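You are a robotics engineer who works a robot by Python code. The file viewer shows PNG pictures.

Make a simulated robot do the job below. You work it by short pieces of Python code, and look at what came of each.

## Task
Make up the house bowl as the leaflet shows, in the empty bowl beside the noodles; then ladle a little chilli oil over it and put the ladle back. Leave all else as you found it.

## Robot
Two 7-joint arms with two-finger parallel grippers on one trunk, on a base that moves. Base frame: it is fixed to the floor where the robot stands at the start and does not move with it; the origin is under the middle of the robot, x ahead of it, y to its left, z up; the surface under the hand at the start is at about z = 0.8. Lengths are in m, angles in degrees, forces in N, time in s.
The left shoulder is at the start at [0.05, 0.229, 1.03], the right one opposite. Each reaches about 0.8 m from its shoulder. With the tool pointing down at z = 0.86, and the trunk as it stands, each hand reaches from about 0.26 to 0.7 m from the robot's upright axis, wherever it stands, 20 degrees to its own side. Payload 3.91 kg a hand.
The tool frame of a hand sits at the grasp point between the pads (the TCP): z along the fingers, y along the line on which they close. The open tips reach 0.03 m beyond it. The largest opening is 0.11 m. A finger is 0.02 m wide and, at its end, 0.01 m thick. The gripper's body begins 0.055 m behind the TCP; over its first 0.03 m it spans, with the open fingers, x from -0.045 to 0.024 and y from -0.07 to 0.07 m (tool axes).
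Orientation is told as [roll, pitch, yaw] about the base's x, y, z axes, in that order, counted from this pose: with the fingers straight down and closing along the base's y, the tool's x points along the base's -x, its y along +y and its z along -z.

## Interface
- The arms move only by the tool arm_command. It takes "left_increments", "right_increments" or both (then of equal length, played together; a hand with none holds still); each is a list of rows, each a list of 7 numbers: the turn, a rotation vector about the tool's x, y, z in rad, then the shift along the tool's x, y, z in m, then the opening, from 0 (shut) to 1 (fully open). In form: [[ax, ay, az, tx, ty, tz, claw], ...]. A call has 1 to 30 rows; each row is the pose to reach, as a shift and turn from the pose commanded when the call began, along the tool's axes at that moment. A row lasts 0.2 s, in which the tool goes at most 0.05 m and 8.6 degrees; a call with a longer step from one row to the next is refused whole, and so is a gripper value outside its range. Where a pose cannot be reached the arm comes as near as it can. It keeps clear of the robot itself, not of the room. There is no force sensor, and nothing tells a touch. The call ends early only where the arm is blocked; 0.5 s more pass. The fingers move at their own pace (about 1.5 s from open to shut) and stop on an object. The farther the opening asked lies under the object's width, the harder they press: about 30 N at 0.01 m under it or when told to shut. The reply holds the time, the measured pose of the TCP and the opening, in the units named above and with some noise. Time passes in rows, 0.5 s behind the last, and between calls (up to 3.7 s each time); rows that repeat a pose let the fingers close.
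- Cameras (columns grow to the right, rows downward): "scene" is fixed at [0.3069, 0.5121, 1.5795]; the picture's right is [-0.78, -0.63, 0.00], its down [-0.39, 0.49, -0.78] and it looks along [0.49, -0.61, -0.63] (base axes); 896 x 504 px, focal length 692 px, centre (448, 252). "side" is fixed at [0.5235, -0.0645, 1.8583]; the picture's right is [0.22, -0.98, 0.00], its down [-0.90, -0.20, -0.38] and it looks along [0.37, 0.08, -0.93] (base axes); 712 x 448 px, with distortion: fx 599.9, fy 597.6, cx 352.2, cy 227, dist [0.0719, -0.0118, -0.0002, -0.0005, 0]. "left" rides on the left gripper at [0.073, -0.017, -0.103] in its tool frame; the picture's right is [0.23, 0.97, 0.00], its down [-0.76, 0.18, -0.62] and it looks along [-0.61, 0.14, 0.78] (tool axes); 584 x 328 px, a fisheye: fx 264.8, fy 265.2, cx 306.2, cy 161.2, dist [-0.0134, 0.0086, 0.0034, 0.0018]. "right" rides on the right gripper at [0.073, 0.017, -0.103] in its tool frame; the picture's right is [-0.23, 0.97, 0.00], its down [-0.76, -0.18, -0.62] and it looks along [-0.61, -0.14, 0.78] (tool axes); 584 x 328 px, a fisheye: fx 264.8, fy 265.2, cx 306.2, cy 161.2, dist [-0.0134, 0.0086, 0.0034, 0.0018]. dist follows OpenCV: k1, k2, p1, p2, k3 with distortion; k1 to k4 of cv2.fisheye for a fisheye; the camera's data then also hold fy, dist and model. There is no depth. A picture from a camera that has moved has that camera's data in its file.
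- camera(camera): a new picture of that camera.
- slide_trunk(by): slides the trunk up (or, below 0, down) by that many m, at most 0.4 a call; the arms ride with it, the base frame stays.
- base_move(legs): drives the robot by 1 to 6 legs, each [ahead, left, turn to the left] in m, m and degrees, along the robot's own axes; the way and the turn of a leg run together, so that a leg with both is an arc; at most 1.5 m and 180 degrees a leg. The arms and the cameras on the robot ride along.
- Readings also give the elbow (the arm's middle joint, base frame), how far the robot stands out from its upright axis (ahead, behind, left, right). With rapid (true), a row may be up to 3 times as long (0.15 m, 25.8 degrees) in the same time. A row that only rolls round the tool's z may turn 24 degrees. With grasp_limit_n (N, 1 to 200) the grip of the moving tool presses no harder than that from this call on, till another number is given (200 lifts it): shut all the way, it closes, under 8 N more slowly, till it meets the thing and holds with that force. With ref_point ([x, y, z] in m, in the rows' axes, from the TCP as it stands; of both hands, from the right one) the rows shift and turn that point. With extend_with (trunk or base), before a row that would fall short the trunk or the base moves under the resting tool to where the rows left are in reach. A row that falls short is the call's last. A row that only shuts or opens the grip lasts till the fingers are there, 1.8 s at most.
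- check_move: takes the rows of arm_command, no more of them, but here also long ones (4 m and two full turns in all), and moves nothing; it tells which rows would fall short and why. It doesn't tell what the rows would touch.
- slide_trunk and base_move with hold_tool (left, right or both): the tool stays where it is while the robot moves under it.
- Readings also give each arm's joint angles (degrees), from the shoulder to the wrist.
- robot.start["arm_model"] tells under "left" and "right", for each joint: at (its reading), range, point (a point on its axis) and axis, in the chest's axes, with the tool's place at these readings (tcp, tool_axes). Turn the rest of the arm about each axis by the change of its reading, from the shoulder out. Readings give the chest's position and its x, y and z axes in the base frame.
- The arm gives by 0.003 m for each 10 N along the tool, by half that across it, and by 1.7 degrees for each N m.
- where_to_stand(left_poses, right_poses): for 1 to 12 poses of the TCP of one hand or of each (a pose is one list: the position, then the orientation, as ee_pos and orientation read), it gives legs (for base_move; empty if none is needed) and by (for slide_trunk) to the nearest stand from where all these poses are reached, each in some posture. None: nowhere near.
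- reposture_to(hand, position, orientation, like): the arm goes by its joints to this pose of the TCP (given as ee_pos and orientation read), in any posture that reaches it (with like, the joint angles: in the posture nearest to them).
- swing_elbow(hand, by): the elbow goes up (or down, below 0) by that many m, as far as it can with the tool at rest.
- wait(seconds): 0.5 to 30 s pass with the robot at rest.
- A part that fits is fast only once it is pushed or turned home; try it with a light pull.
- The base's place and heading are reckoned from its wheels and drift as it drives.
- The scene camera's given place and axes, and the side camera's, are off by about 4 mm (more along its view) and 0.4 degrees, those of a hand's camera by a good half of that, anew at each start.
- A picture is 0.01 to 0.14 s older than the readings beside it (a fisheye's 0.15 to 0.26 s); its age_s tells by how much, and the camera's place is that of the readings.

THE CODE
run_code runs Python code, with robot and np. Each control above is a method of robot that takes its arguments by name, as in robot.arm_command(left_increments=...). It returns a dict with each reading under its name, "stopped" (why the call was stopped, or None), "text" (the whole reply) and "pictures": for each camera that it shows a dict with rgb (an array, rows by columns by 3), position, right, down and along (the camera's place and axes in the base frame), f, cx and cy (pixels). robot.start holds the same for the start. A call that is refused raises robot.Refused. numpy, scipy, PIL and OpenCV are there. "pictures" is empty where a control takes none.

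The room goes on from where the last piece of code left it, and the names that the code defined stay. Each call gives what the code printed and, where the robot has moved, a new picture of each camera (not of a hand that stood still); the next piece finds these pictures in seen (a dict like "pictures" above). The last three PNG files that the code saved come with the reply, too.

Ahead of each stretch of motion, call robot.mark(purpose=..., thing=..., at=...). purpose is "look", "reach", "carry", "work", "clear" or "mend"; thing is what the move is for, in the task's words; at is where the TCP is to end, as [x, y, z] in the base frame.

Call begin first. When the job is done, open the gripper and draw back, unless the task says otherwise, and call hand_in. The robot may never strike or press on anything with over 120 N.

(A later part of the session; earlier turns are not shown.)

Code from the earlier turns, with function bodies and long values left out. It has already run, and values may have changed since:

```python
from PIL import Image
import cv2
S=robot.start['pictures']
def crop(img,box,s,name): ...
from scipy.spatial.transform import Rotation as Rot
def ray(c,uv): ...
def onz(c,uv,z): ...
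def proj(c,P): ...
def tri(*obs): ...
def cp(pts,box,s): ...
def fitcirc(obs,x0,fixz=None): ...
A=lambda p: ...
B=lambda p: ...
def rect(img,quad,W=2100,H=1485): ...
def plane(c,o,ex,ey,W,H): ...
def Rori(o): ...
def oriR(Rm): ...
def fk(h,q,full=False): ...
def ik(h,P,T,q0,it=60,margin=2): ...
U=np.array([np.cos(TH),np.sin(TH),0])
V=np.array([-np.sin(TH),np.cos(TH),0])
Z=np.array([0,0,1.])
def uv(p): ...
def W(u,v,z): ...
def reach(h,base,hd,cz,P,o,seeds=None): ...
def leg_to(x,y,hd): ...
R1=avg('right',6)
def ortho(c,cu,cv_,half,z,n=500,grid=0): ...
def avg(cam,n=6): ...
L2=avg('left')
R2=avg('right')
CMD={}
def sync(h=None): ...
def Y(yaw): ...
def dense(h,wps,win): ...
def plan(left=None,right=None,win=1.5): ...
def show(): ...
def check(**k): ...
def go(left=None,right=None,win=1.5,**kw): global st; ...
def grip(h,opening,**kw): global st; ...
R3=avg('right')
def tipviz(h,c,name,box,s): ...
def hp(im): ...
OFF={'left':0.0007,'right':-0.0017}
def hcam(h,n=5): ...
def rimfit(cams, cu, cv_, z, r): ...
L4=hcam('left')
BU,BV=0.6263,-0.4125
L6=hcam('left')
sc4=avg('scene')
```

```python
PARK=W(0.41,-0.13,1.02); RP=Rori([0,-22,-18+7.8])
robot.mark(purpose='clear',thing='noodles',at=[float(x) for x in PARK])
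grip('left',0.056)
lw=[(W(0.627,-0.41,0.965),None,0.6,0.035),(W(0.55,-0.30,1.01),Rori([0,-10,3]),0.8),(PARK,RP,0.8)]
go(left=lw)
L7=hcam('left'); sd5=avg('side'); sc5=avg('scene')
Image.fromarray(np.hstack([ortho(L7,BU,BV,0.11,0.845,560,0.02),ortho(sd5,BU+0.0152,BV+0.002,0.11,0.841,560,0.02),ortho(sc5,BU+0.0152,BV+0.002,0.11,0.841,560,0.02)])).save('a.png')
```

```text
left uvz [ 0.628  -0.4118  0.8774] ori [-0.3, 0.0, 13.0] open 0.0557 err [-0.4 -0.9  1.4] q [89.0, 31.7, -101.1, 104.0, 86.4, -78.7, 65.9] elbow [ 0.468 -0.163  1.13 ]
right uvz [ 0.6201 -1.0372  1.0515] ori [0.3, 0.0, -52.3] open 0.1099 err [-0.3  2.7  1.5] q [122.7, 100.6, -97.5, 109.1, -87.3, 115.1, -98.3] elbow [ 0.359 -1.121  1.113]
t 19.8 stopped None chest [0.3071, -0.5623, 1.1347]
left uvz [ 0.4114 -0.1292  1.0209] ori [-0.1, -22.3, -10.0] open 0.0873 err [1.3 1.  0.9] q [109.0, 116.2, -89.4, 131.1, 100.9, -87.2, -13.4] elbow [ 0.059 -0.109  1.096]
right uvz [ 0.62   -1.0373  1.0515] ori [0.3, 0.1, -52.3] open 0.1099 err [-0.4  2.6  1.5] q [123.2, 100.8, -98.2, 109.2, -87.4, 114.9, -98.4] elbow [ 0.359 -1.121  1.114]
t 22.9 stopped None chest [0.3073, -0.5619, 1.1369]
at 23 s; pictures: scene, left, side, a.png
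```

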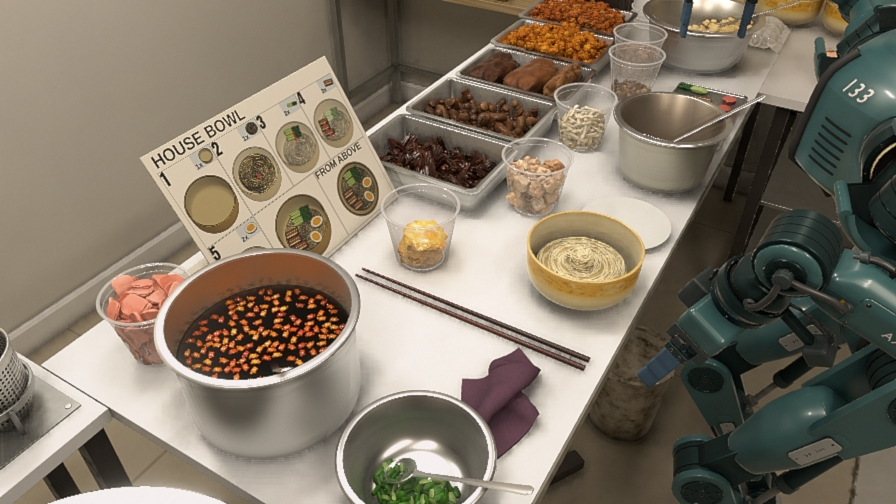

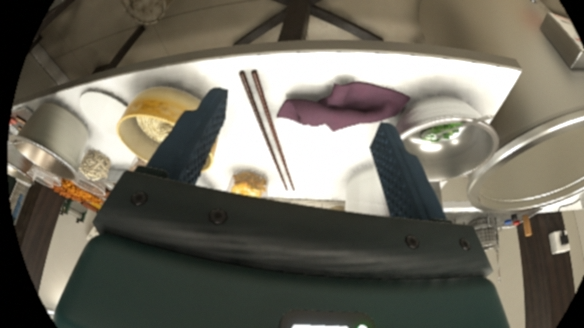

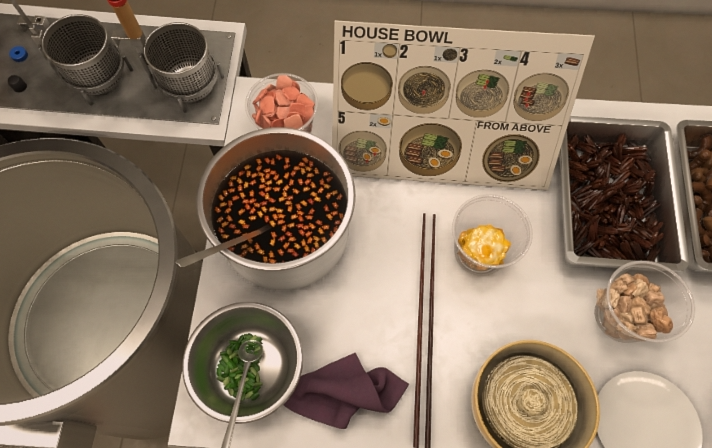

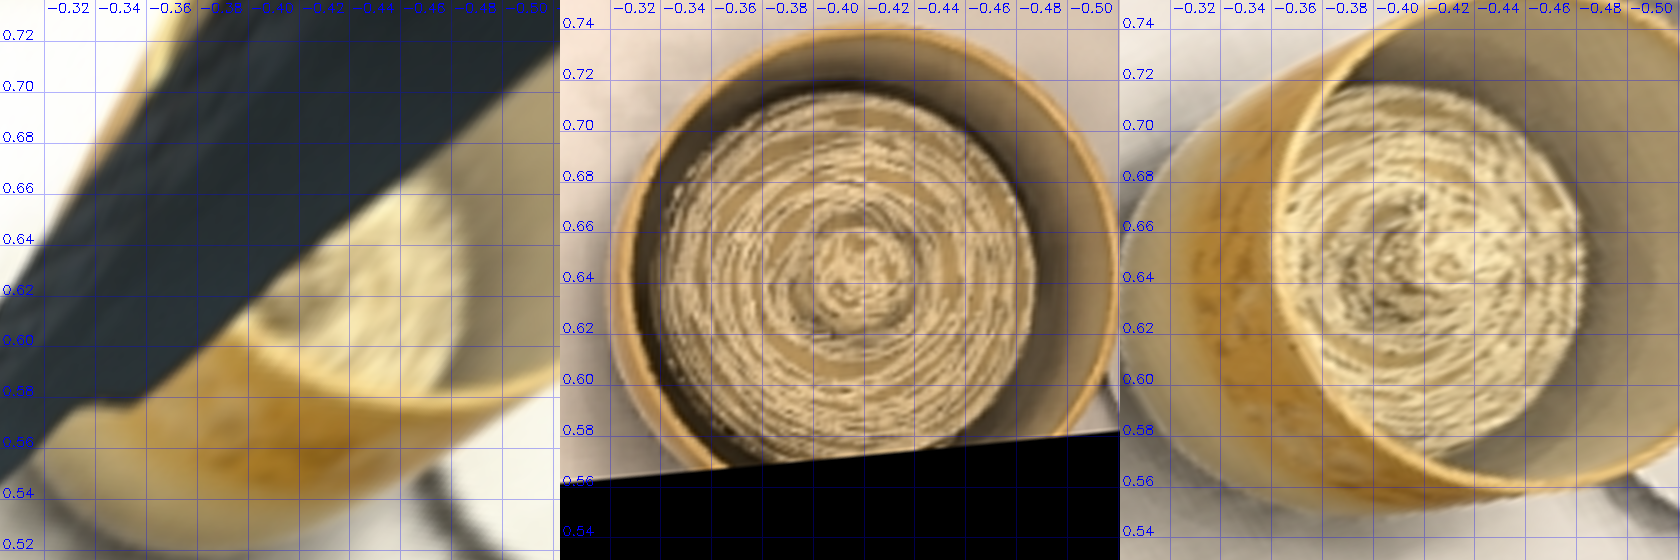

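```python
CMD['right'][0]=CMD['right'][0]+np.array([0.0,0.0015,0.001])
robot.mark(purpose='reach',thing='first green',at=[float(x) for x in W(0.666,-1.236,0.83)])
rw=[(W(0.645,-1.19,0.96),Y(-88),0.86),(W(0.664,-1.232,0.885),Y(-94),0.86,0.03)]
go(right=rw)
R4=hcam('right')
crop(R4['rgb'],(170,0,470,200),4.5,'a.png')
Image.fromarray(np.vstack([np.hstack([ortho(c,0.665,-1.22,0.06,z,500,0.01) for c in (R4,R3,R1)]) for z in (0.80,0.81)])).save('b.png')
```

```text
left uvz [ 0.4117 -0.1293  1.0208] ori [-0.1, -22.1, -9.9] open 0.0873 err [1.6 1.  0.8] q [109.1, 115.8, -88.8, 131.0, 101.2, -87.7, -13.0] elbow [ 0.059 -0.106  1.097]
right uvz [ 0.6667 -1.2336  0.8835] ori [0.1, -0.1, -86.0] open 0.0949 err [ 2.8 -1.2 -1.5] q [106.2, 93.1, -117.4, 61.5, -85.5, 79.7, -105.9] elbow [ 0.395 -1.114  1.126]
t 25.0 stopped None chest [0.3082, -0.5629, 1.1345]
at 25 s; pictures: scene, right, side, a.png, b.png
```

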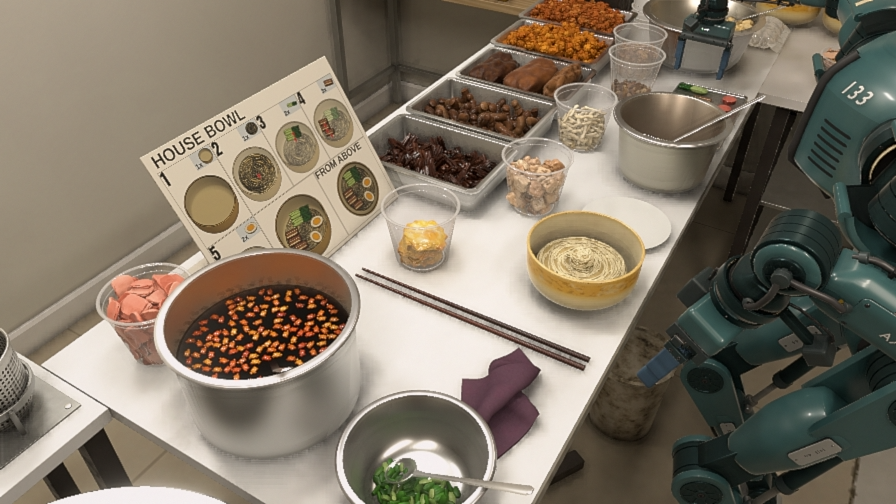

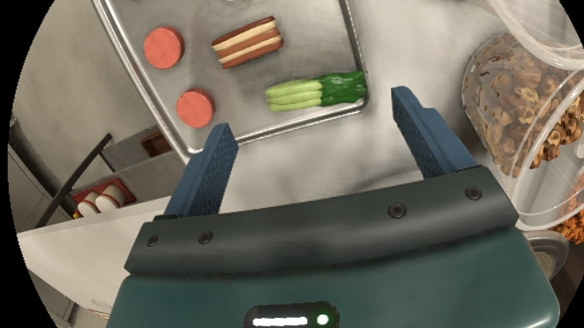

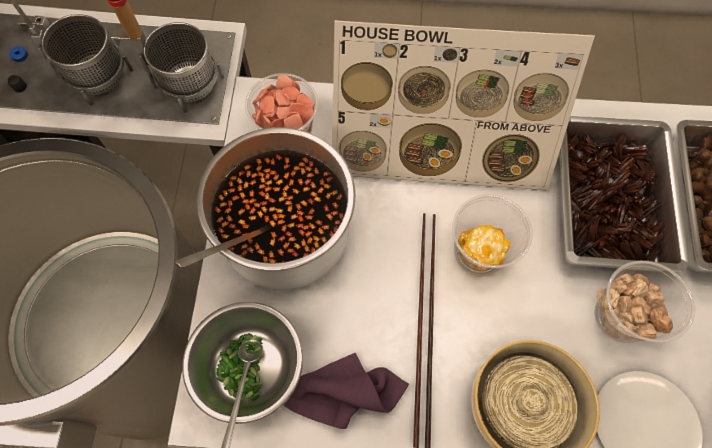

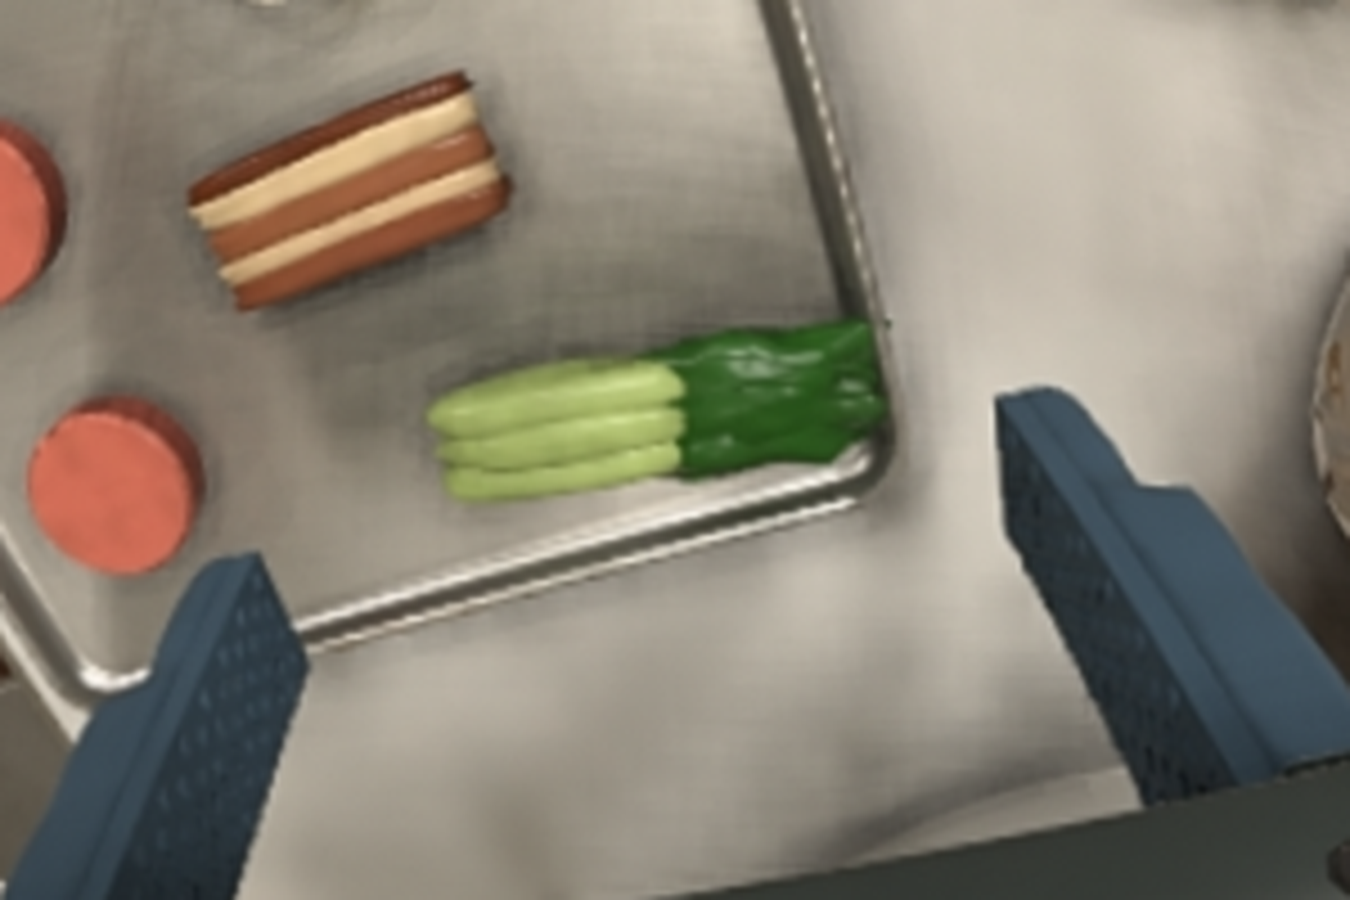

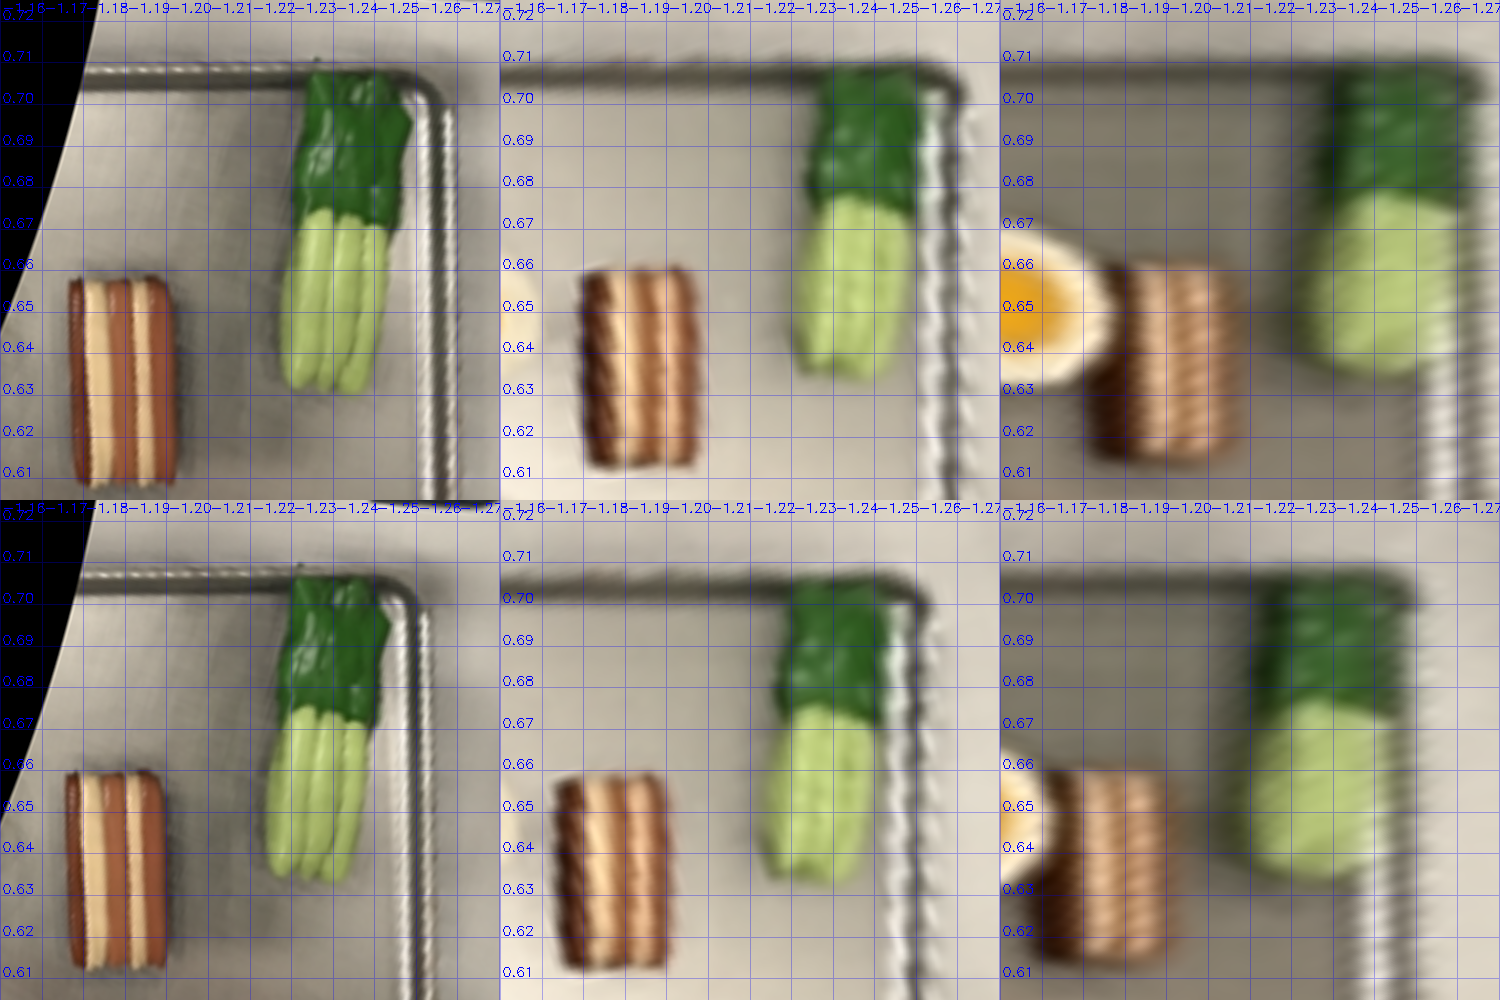

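```python
def dirv(a): a=np.radians(a); return np.cos(a)*U+np.sin(a)*V
d=dirv(-6)
tip=W(0.691,-1.2325,0.0); T0=tip-0.033*d
robot.mark(purpose='work',thing='first green',at=[float(x) for x in T0-0.02*d+0.839*Z])
go(right=[(T0+0.856*Z,Y(-96),0.056/0.11,0.012),(T0+0.840*Z,None,None,0.008)],grasp_limit_n=8)
R5=hcam('right')
crop(R5['rgb'],(170,20,470,220),4.5,'a.png')
Image.fromarray(np.vstack([np.hstack([ortho(c,0.655,-1.21,0.07,z,600,0.01) for c in (R5,R4)]) for z in (0.81,)])).save('b.png')
```

```text
left uvz [ 0.4123 -0.1271  1.0214] ori [-0.1, -22.2, -9.9] open 0.0873 err [1.9 3.2 1.4] q [109.1, 115.9, -88.9, 131.0, 101.2, -87.7, -13.1] elbow [ 0.061 -0.106  1.097]
right uvz [ 0.6607 -1.2301  0.8431] ori [0.8, 0.0, -88.2] open 0.0711 err [ 2.6 -0.7  3.1] q [101.1, 92.6, -121.7, 62.0, -80.2, 70.8, -103.8] elbow [ 0.396 -1.115  1.119]
t 26.7 stopped None chest [0.3069, -0.5615, 1.1339]
at 28 s; pictures: scene, right, side, a.png, b.png
```

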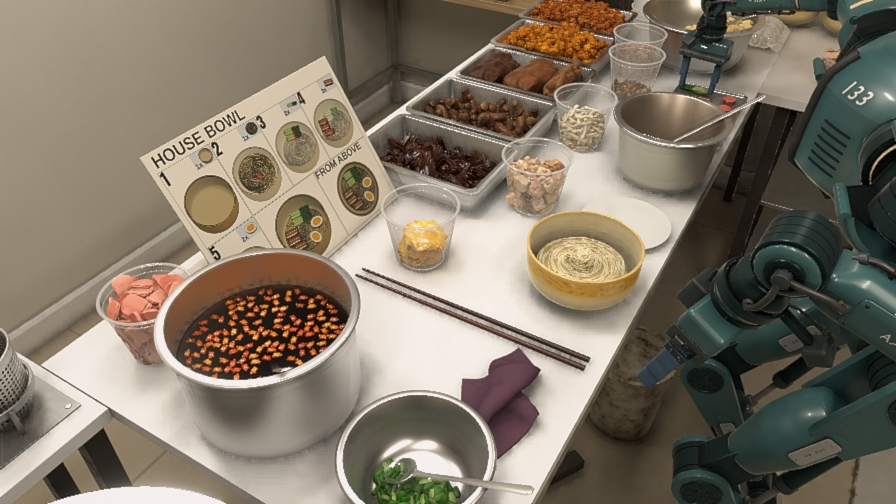

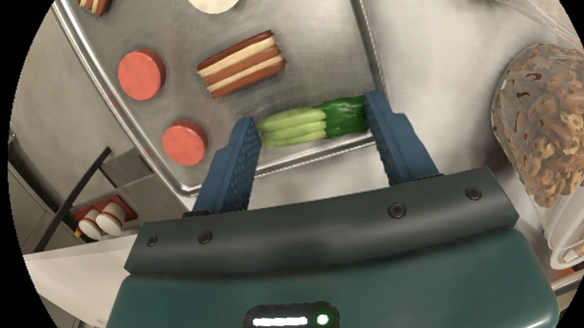

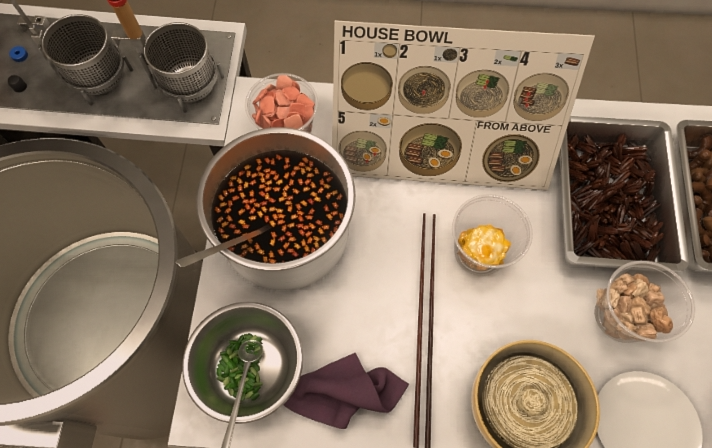

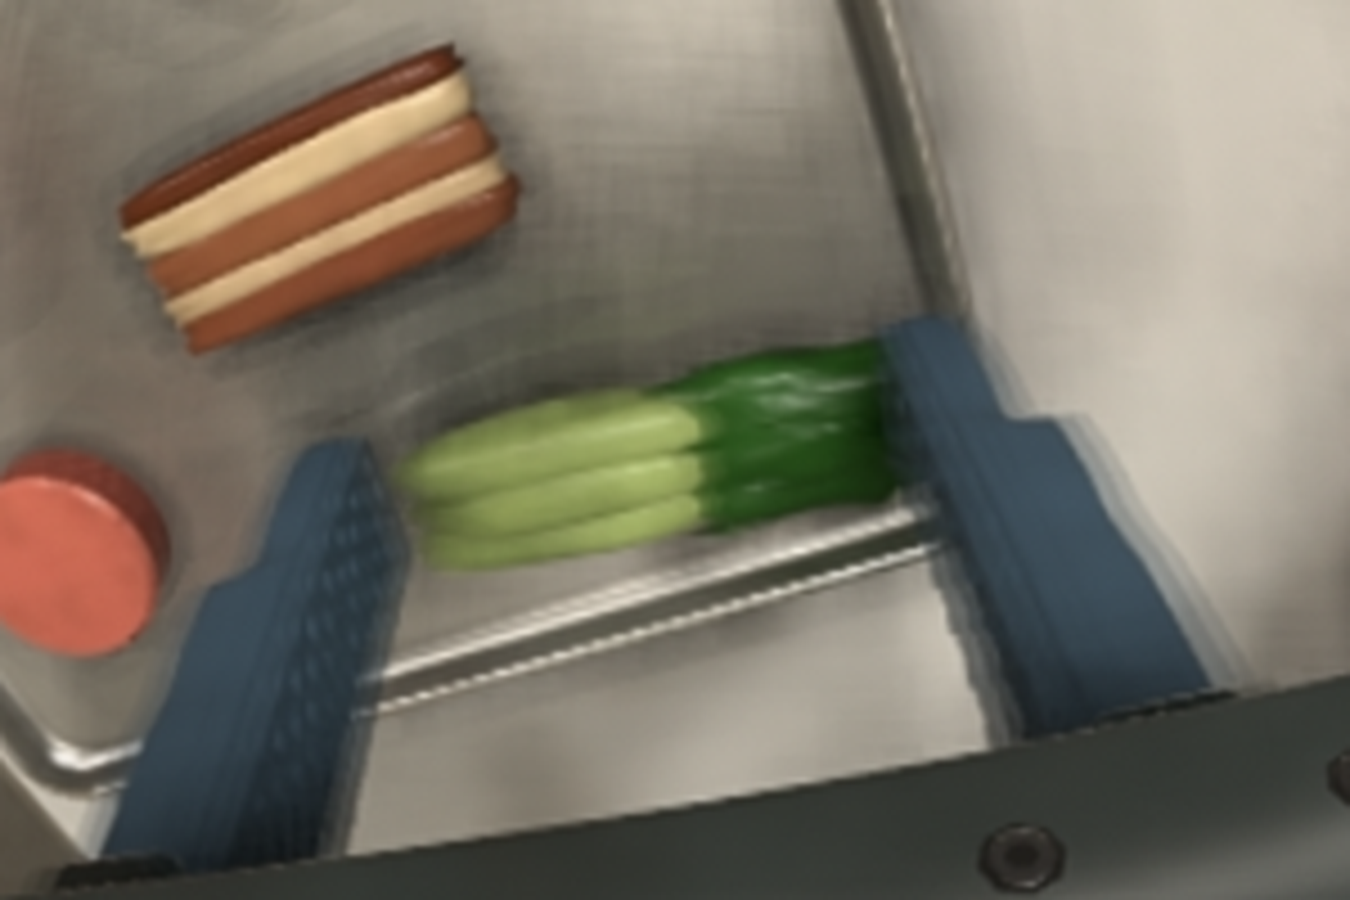

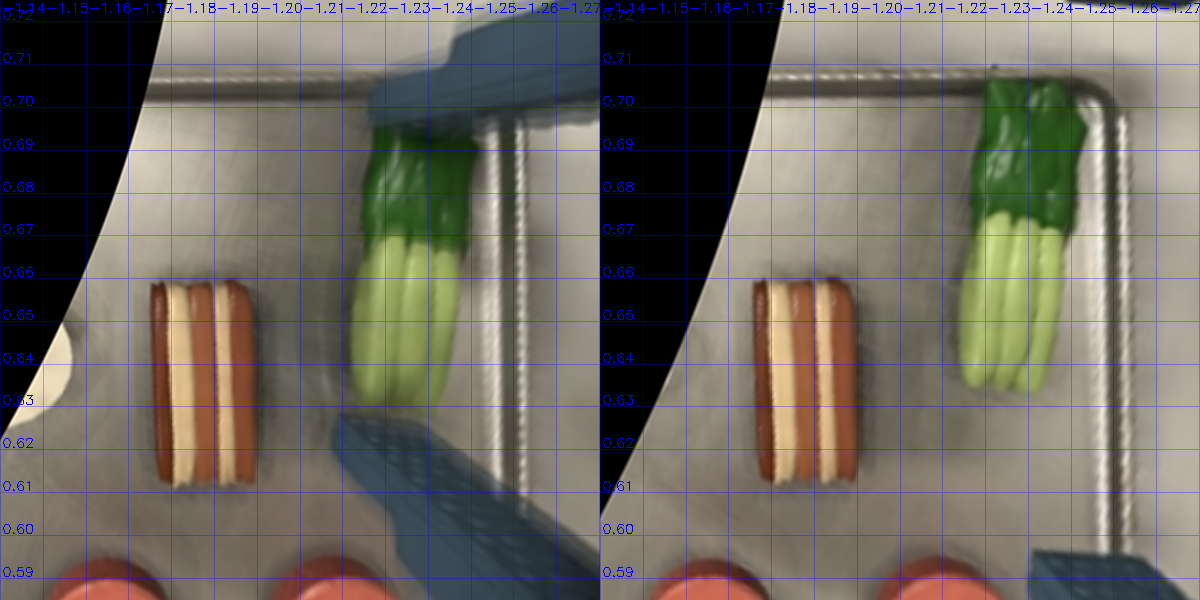

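```python
R5=hcam('right',4)
crop(R5['rgb'],(170,20,470,220),4.5,'a.png')
Image.fromarray(np.vstack([np.hstack([ortho(c,0.655,-1.21,0.07,z,600,0.01) for c in (R5,R4)]) for z in (0.813,)])).save('b.png')
print(uv(R5['position']), robot.camera(camera='right')['text'])
```

```text
[ 0.6808 -1.1593  0.9468] taken
at 33 s; pictures: a.png, b.png
```

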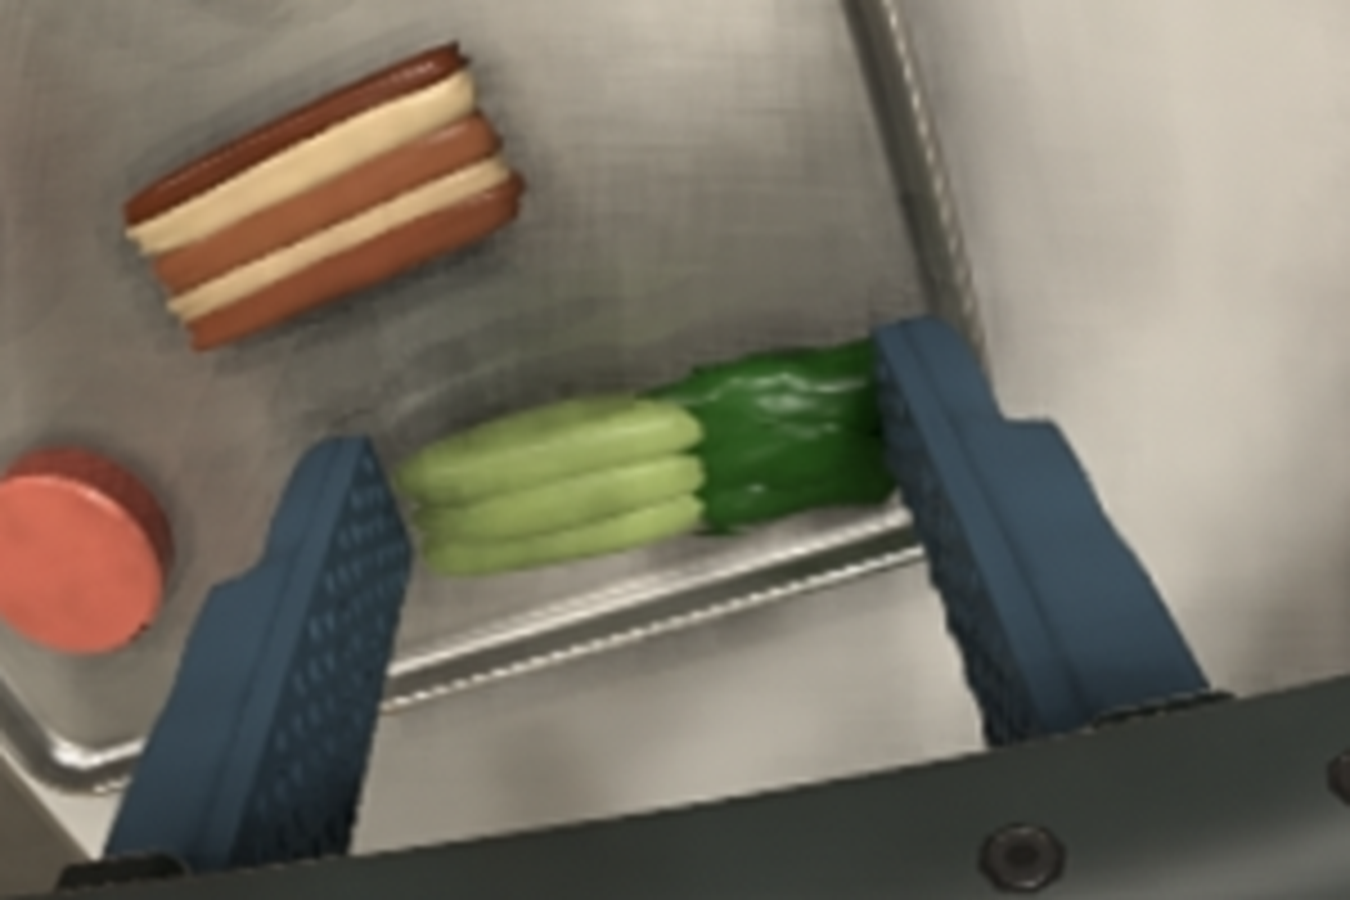

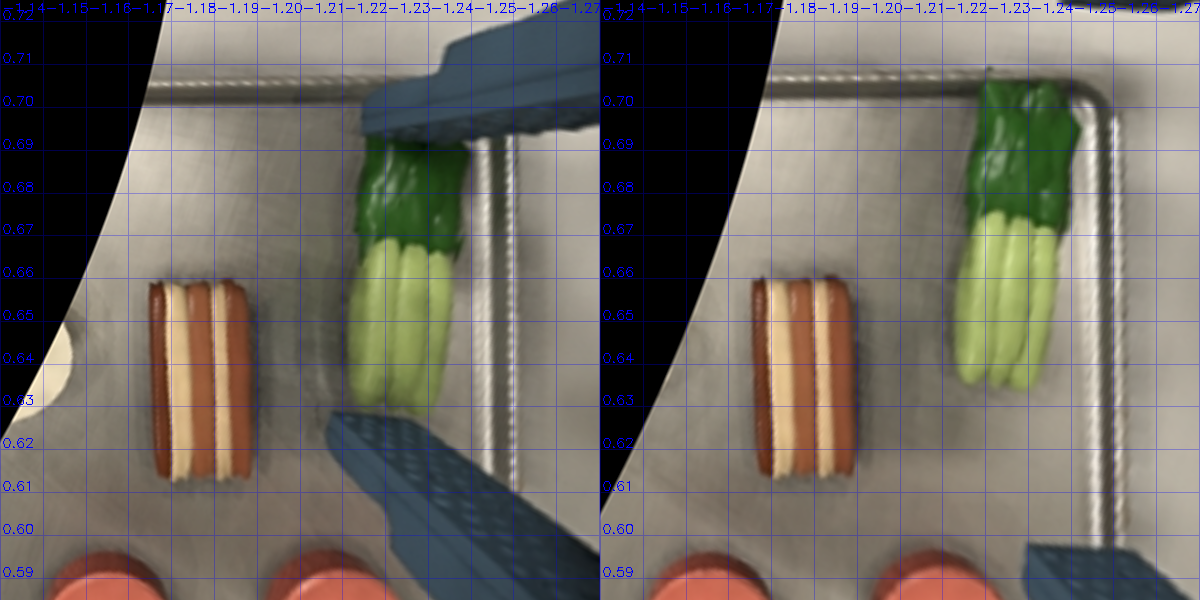

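```python
P=CMD['right'][0].copy()
go(right=[(P-0.012*d,None,None,0.006)])
P=CMD['right'][0].copy()
robot.mark(purpose='reach',thing='first green',at=[float(x) for x in P+0.002*d-0.007*Z])
go(right=[(P+0.002*d+0.003*Z,None,0.078/0.11,0.002)],grasp_limit_n=10)
R6=hcam('right',4)
Image.fromarray(np.vstack([np.hstack([ortho(c,0.655,-1.21,0.07,z,600,0.01) for c in (R6,R5)]) for z in (0.813,)])).save('b.png')
```

```text
left uvz [ 0.4123 -0.1271  1.0216] ori [-0.2, -22.2, -9.9] open 0.0873 err [1.9 3.2 1.6] q [109.1, 115.8, -88.8, 131.0, 101.2, -87.7, -13.0] elbow [ 0.062 -0.107  1.096]
right uvz [ 0.6494 -1.2295  0.8443] ori [1.3, 0.1, -88.1] open 0.0631 err [ 3.4 -1.3  4.3] q [101.1, 95.4, -120.2, 65.2, -82.3, 71.1, -103.2] elbow [ 0.381 -1.117  1.123]
t 36.0 stopped None chest [0.307, -0.5614, 1.1338]
left uvz [ 0.412  -0.1281  1.0204] ori [-0.1, -22.2, -9.9] open 0.0873 err [1.8 2.2 0.4] q [109.1, 115.8, -88.8, 131.0, 101.3, -87.8, -13.0] elbow [ 0.062 -0.107  1.096]
right uvz [ 0.647  -1.2303  0.8435] ori [0.3, 0.2, -88.1] open 0.0783 err [-0.9 -2.4  0.5] q [100.9, 95.0, -120.2, 64.5, -82.1, 71.9, -103.4] elbow [ 0.383 -1.116  1.122]
t 39.1 stopped None chest [0.3072, -0.562, 1.1337]
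at 39 s; pictures: scene, right, side, b.png
```

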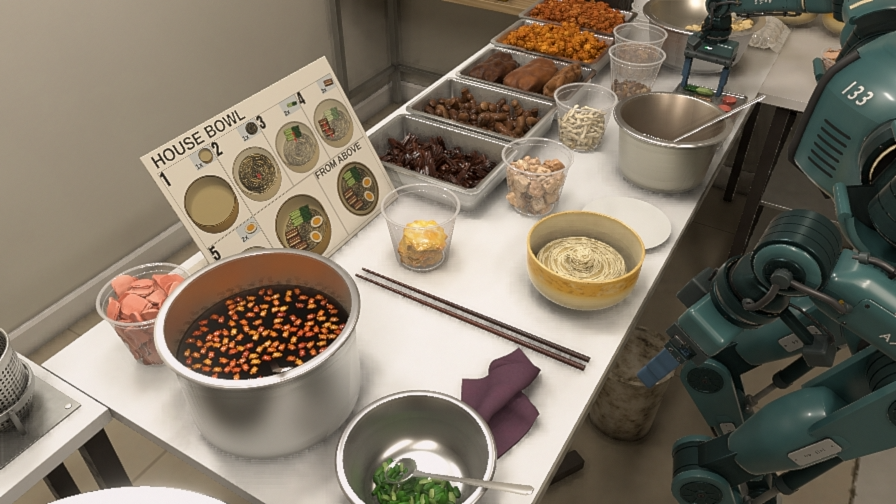

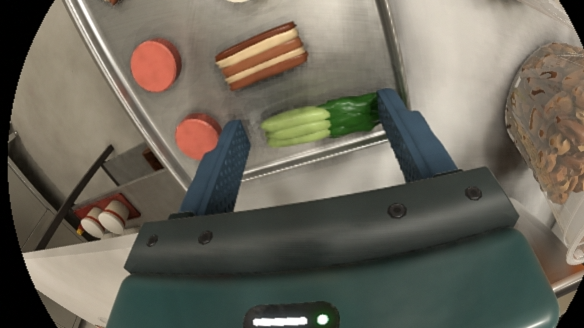

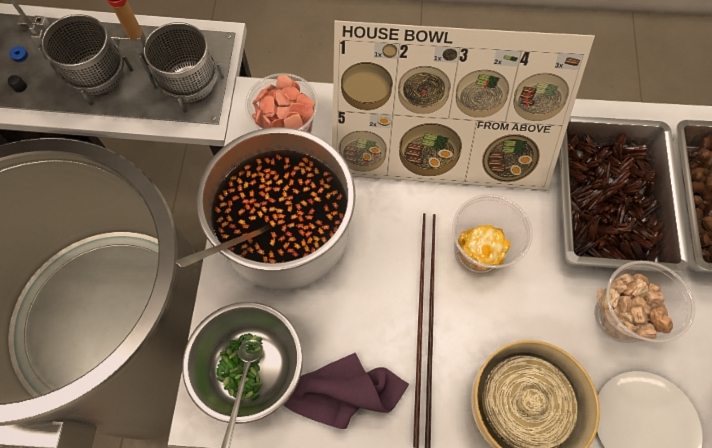

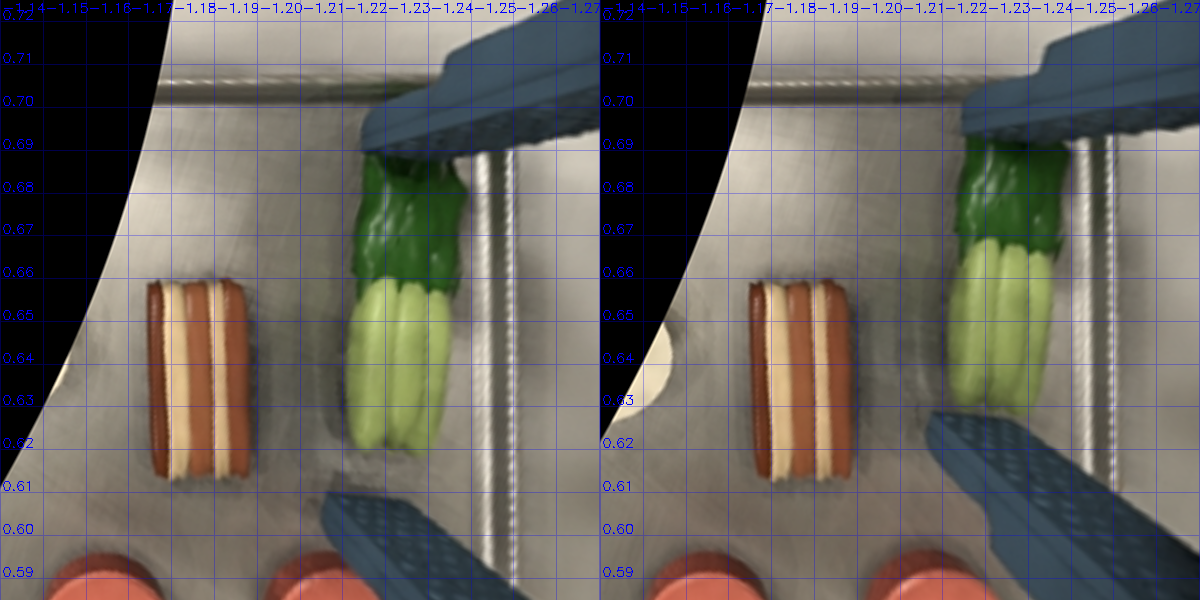

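```python
P=CMD['right'][0].copy()+0.002*d+0.001*V
go(right=[(P,None,None,0.004),(P-0.008*Z,None,None,0.005)],win=1)
grip('right',0.0)
R7=hcam('right',3)
crop(R7['rgb'],(170,20,470,220),4,'a.png')
```

```text
left uvz [ 0.4122 -0.1282  1.0204] ori [-0.1, -22.2, -9.9] open 0.0873 err [2.  2.1 0.4] q [109.1, 115.8, -88.8, 131.0, 101.2, -87.8, -13.0] elbow [ 0.062 -0.107  1.096]
right uvz [ 0.6506 -1.2275  0.8355] ori [0.0, 0.2, -88.2] open 0.0784 err [ 0.4 -0.2  0.5] q [99.6, 93.6, -121.7, 63.5, -80.2, 70.1, -103.6] elbow [ 0.391 -1.117  1.123]
t 40.2 stopped None chest [0.3076, -0.5632, 1.1337]
left uvz [ 0.4121 -0.1282  1.0203] ori [-0.1, -22.2, -9.9] open 0.0873 err [1.9 2.1 0.3] q [109.1, 115.8, -88.8, 131.0, 101.2, -87.7, -13.0] elbow [ 0.062 -0.107  1.096]
right uvz [ 0.6502 -1.2273  0.8355] ori [0.0, 0.1, -88.1] open 0.0694 err [-0.1 -0.1  0.5] q [99.6, 93.7, -121.6, 63.7, -80.4, 70.1, -103.4] elbow [ 0.391 -1.117  1.123]
t 41.4 stopped None chest [0.3076, -0.5632, 1.1337]
at 41 s; pictures: scene, right, side, a.png
```

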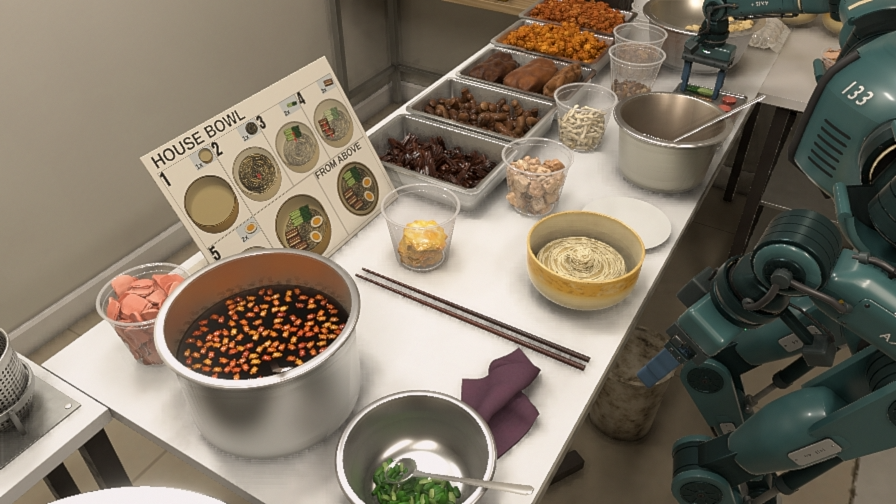

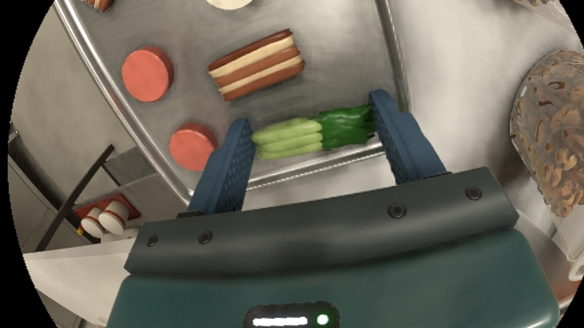

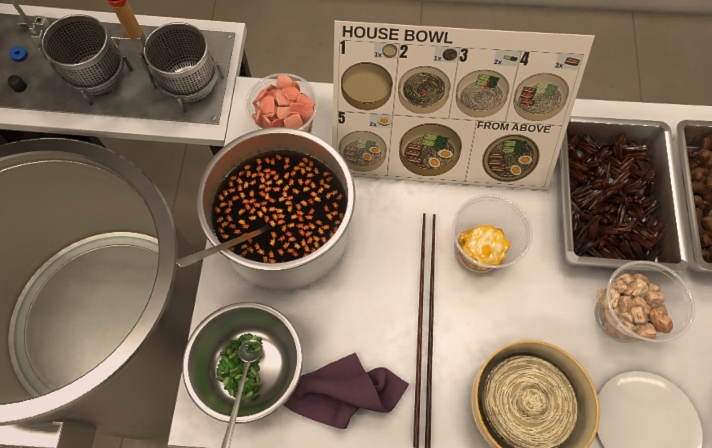

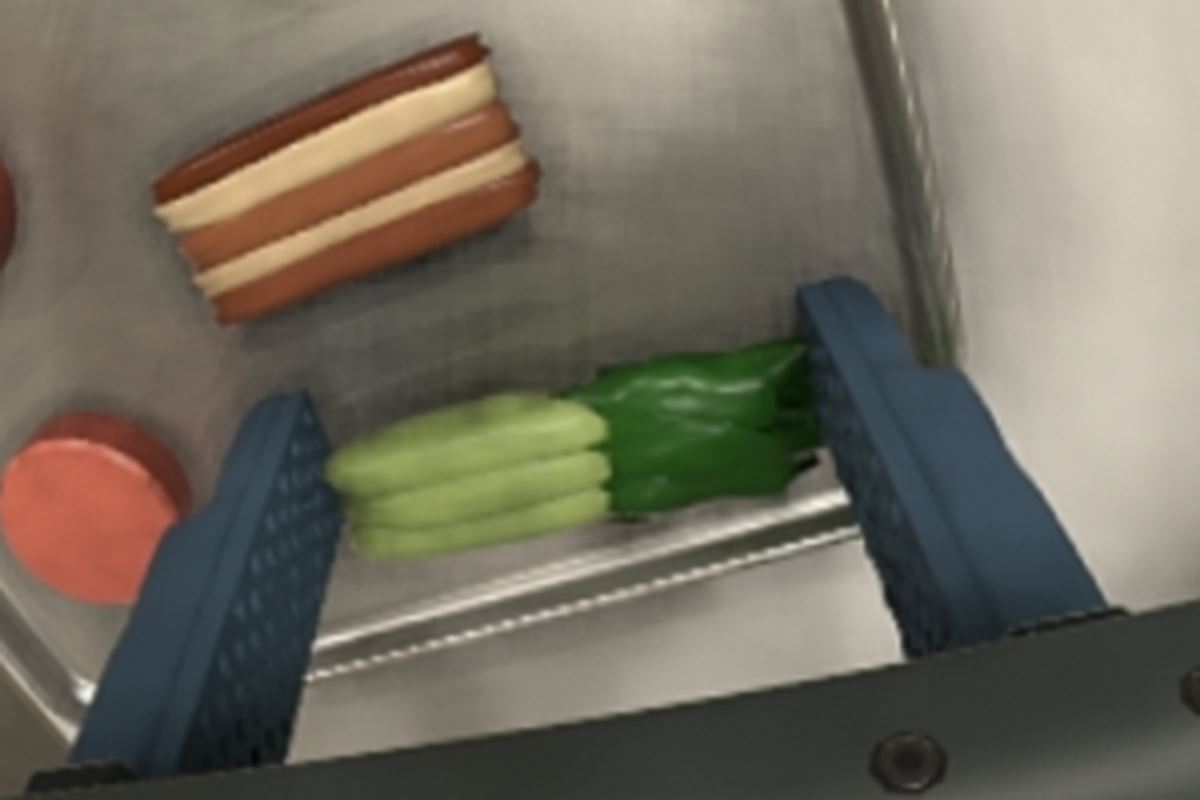

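```python
NU,NV=0.6275,-0.4145
def lean(axis,deg): return Rot.from_rotvec(np.array(axis)*np.radians(deg)).as_matrix()
def tcp_for(obj,Rm,off): return np.array(obj)-Rm@np.array(off)
Rg=lean(V,-8)@Y(-180)
Pg=tcp_for(W(NU+0.058,NV-0.001,0.8505),Rg,(-0.001,0,0.0285))
P=CMD['right'][0].copy()
rw=[(P+0.03*Z,None,None,0.02),(W(0.635,-1.17,0.96),Y(-100),None),(W(0.65,-1.0,1.015),Y(-120),None),(W(0.67,-0.68,1.015),Y(-160),None),(W(0.675,-0.46,0.98),Rg,None),(Pg+0.05*Z,Rg,None,0.03)]
robot.mark(purpose='carry',thing='first green',at=[float(x) for x in Pg])
check(right=rw)
```

```text
{'right': 24}
every row is in reach
at 41 s; pictures: scene, side
```

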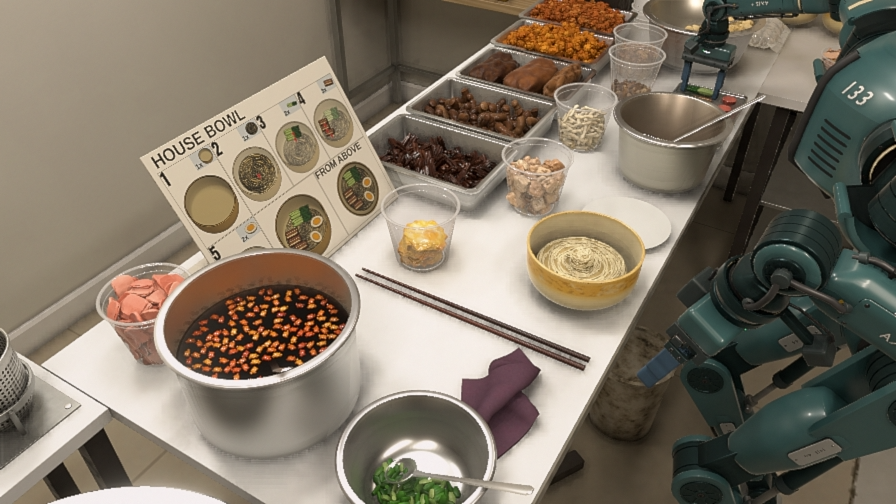

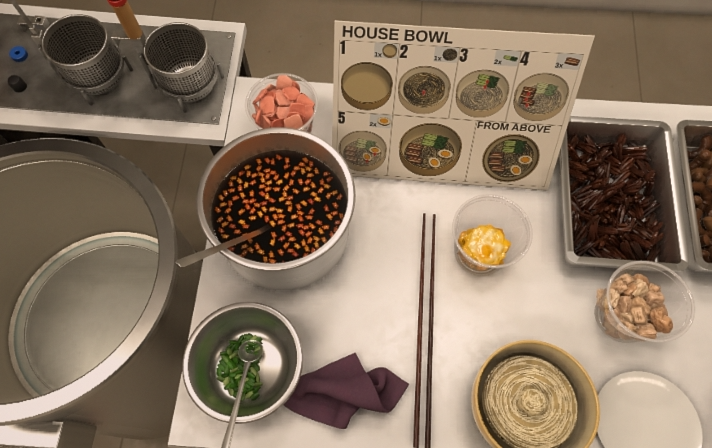

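```python
go(right=rw)
R8=hcam('right',4)
print(rimfit([R8,L2],BU,BV,0.886,0.092))
Image.fromarray(np.hstack([ortho(R8,BU,BV,0.11,0.886,700,0.02),ortho(R8,BU,BV,0.11,0.841,700,0.02)])).save('a.png')
```

```text
left uvz [ 0.4123 -0.1284  1.0203] ori [-0.1, -22.1, -9.9] open 0.0873 err [2.1 1.9 0.3] q [108.3, 115.9, -88.5, 131.0, 101.3, -87.3, -13.1] elbow [ 0.06  -0.107  1.096]
right uvz [ 0.6796 -0.4124  0.9283] ori [-0.2, 7.9, -172.0] open 0.0693 err [-3.3  2.6 -0.6] q [97.0, -4.0, -102.9, 72.2, -87.0, 79.0, 87.9] elbow [ 0.618 -0.707  1.167]
t 46.7 stopped None chest [0.3069, -0.5619, 1.1346]
4 54 (array([ 0.6251, -0.4122,  0.8874]), np.float64(0.09163290805939787))
at 47 s; pictures: scene, right, side, a.png
```

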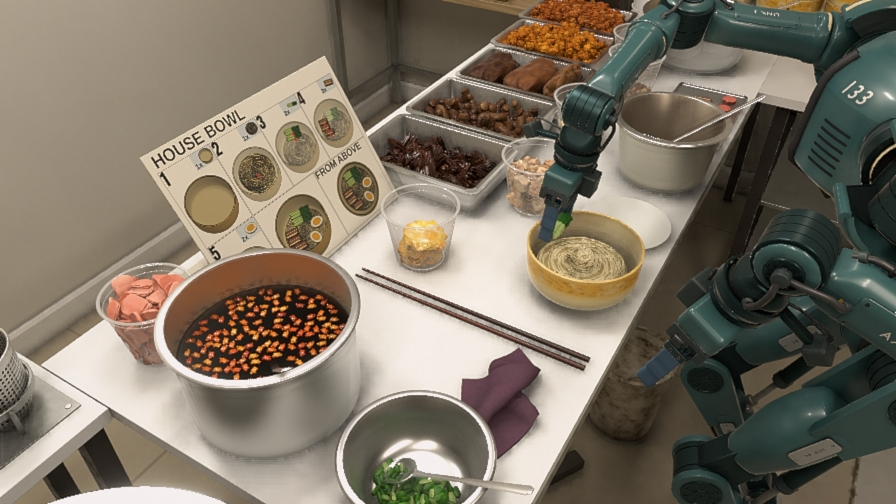

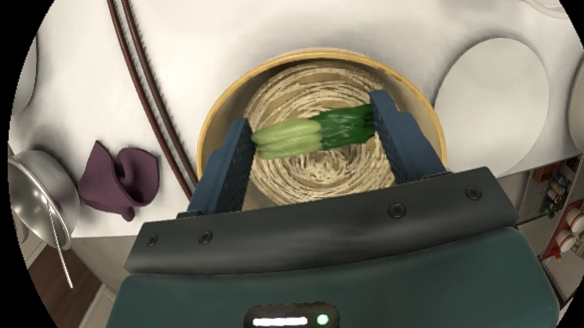

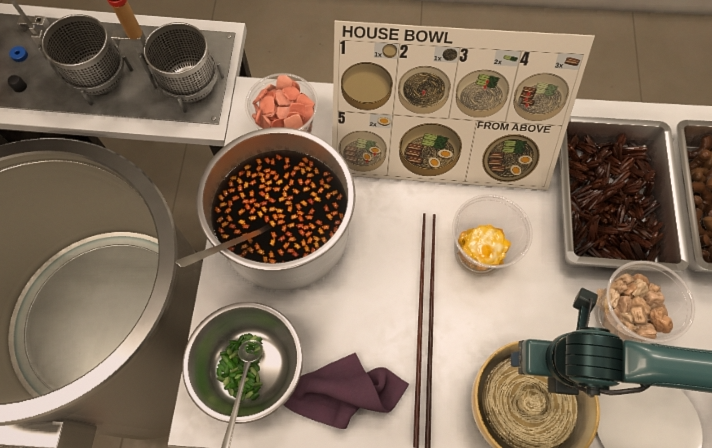

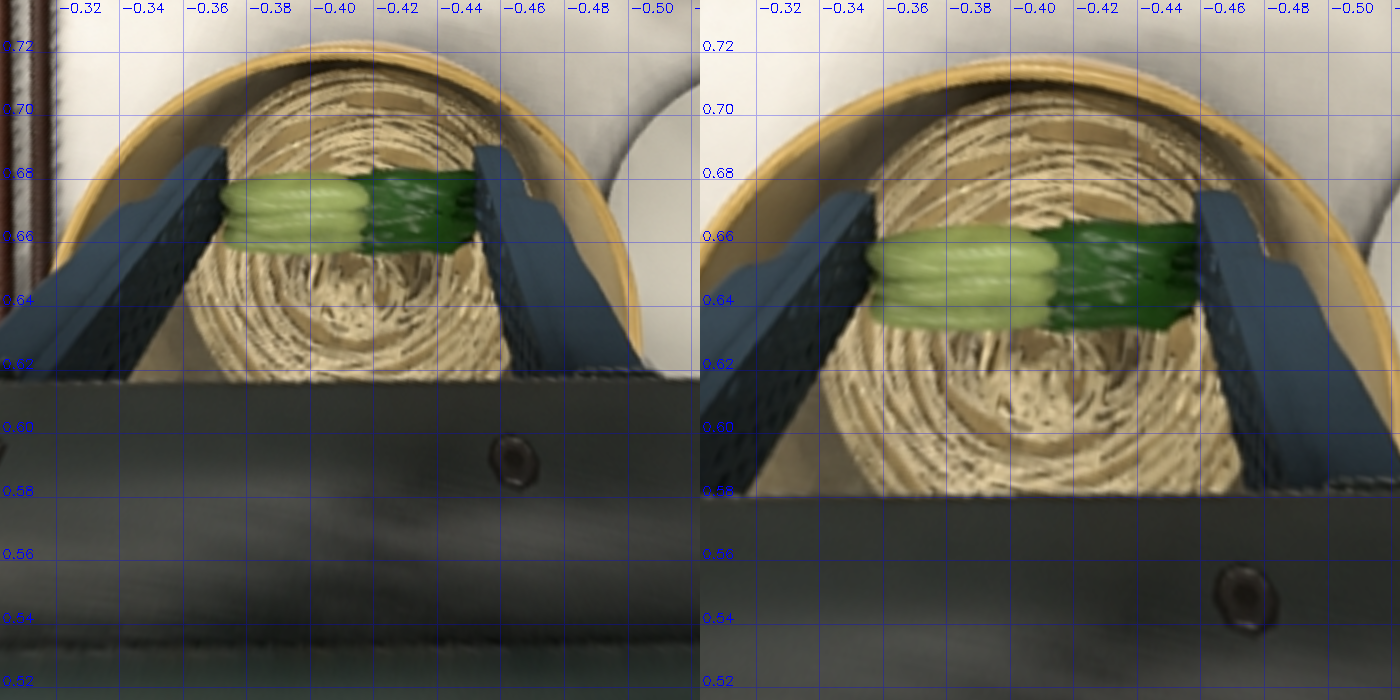

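```python
def nestreg(c,maskf,zs=np.arange(0.832,0.852,0.002)):
    n=400;half=0.085;yy,xx=np.mgrid[:n,:n];k=2*half/n
    ref=hp(ortho(sd5,0.643,-0.4145,half,0.837,n))
    for z in zs:
        a=hp(ortho(c,0.629,-0.414,half,z,n)); uu=0.629-(yy-n/2)*k; vv=-0.414-(xx-n/2)*k; rr=np.hypot(uu-0.629,vv+0.414)
        m=((rr>0.028)&(rr<0.068)&maskf(uu,vv)).astype(np.float32)
        res=cv2.matchTemplate(ref,a[25:-25,25:-25],cv2.TM_CCORR_NORMED,mask=m[25:-25,25:-25]); _,mx,_,loc=cv2.minMaxLoc(res); print(round(z,3),round(mx,3),'centre',round(0.629+(loc[1]-25)*k,4),round(-0.414+(loc[0]-25)*k,4))
nestreg(R8,lambda u,v:((u>0.672)|((u<0.627)&(u>0.585)))&(v<-0.36)&(v>-0.455))
```

```text
0.832 0.312 centre 0.6286 -0.4089
0.834 0.397 centre 0.629 -0.4098
0.836 0.552 centre 0.629 -0.411
0.838 0.704 centre 0.6303 -0.4114
0.84 0.784 centre 0.6311 -0.4119
0.842 0.744 centre 0.6324 -0.4123
0.844 0.619 centre 0.6332 -0.4127
0.846 0.466 centre 0.6345 -0.4131
0.848 0.32 centre 0.6345 -0.4148
0.85 0.249 centre 0.6345 -0.4161
0.852 0.202 centre 0.635 -0.4165
at 47 s; pictures: none, as the robot has not moved
```

```python
NU,NV,NZ=0.631,-0.4125,0.8405
Pg=tcp_for(W(0.687,-0.413,0.849),Rg,(-0.001,0,0.0285))
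go(right=[(Pg+0.012*Z,None,None,0.02),(Pg,None,None,0.008)])
R9=hcam('right',3); sc6=avg('scene',3)
Image.fromarray(ortho(R9,0.66,BV,0.08,0.85,800,0.02)).save('a.png'); crop(sc6['rgb'],(510,170,670,320),6,'b.png')
```

```text
left uvz [ 0.4124 -0.1284  1.0203] ori [-0.1, -22.1, -9.9] open 0.0873 err [2.2 2.  0.3] q [108.3, 115.9, -88.5, 131.0, 101.3, -87.3, -13.1] elbow [ 0.06  -0.107  1.096]
right uvz [ 0.6853 -0.4136  0.8774] ori [-0.2, 7.9, -172.1] open 0.0693 err [ 1.4 -0.5  0. ] q [91.8, -5.1, -106.2, 69.5, -90.5, 74.7, 87.5] elbow [ 0.617 -0.702  1.137]
t 48.0 stopped None chest [0.307, -0.5619, 1.1346]
at 48 s; pictures: scene, right, side, a.png, b.png
```

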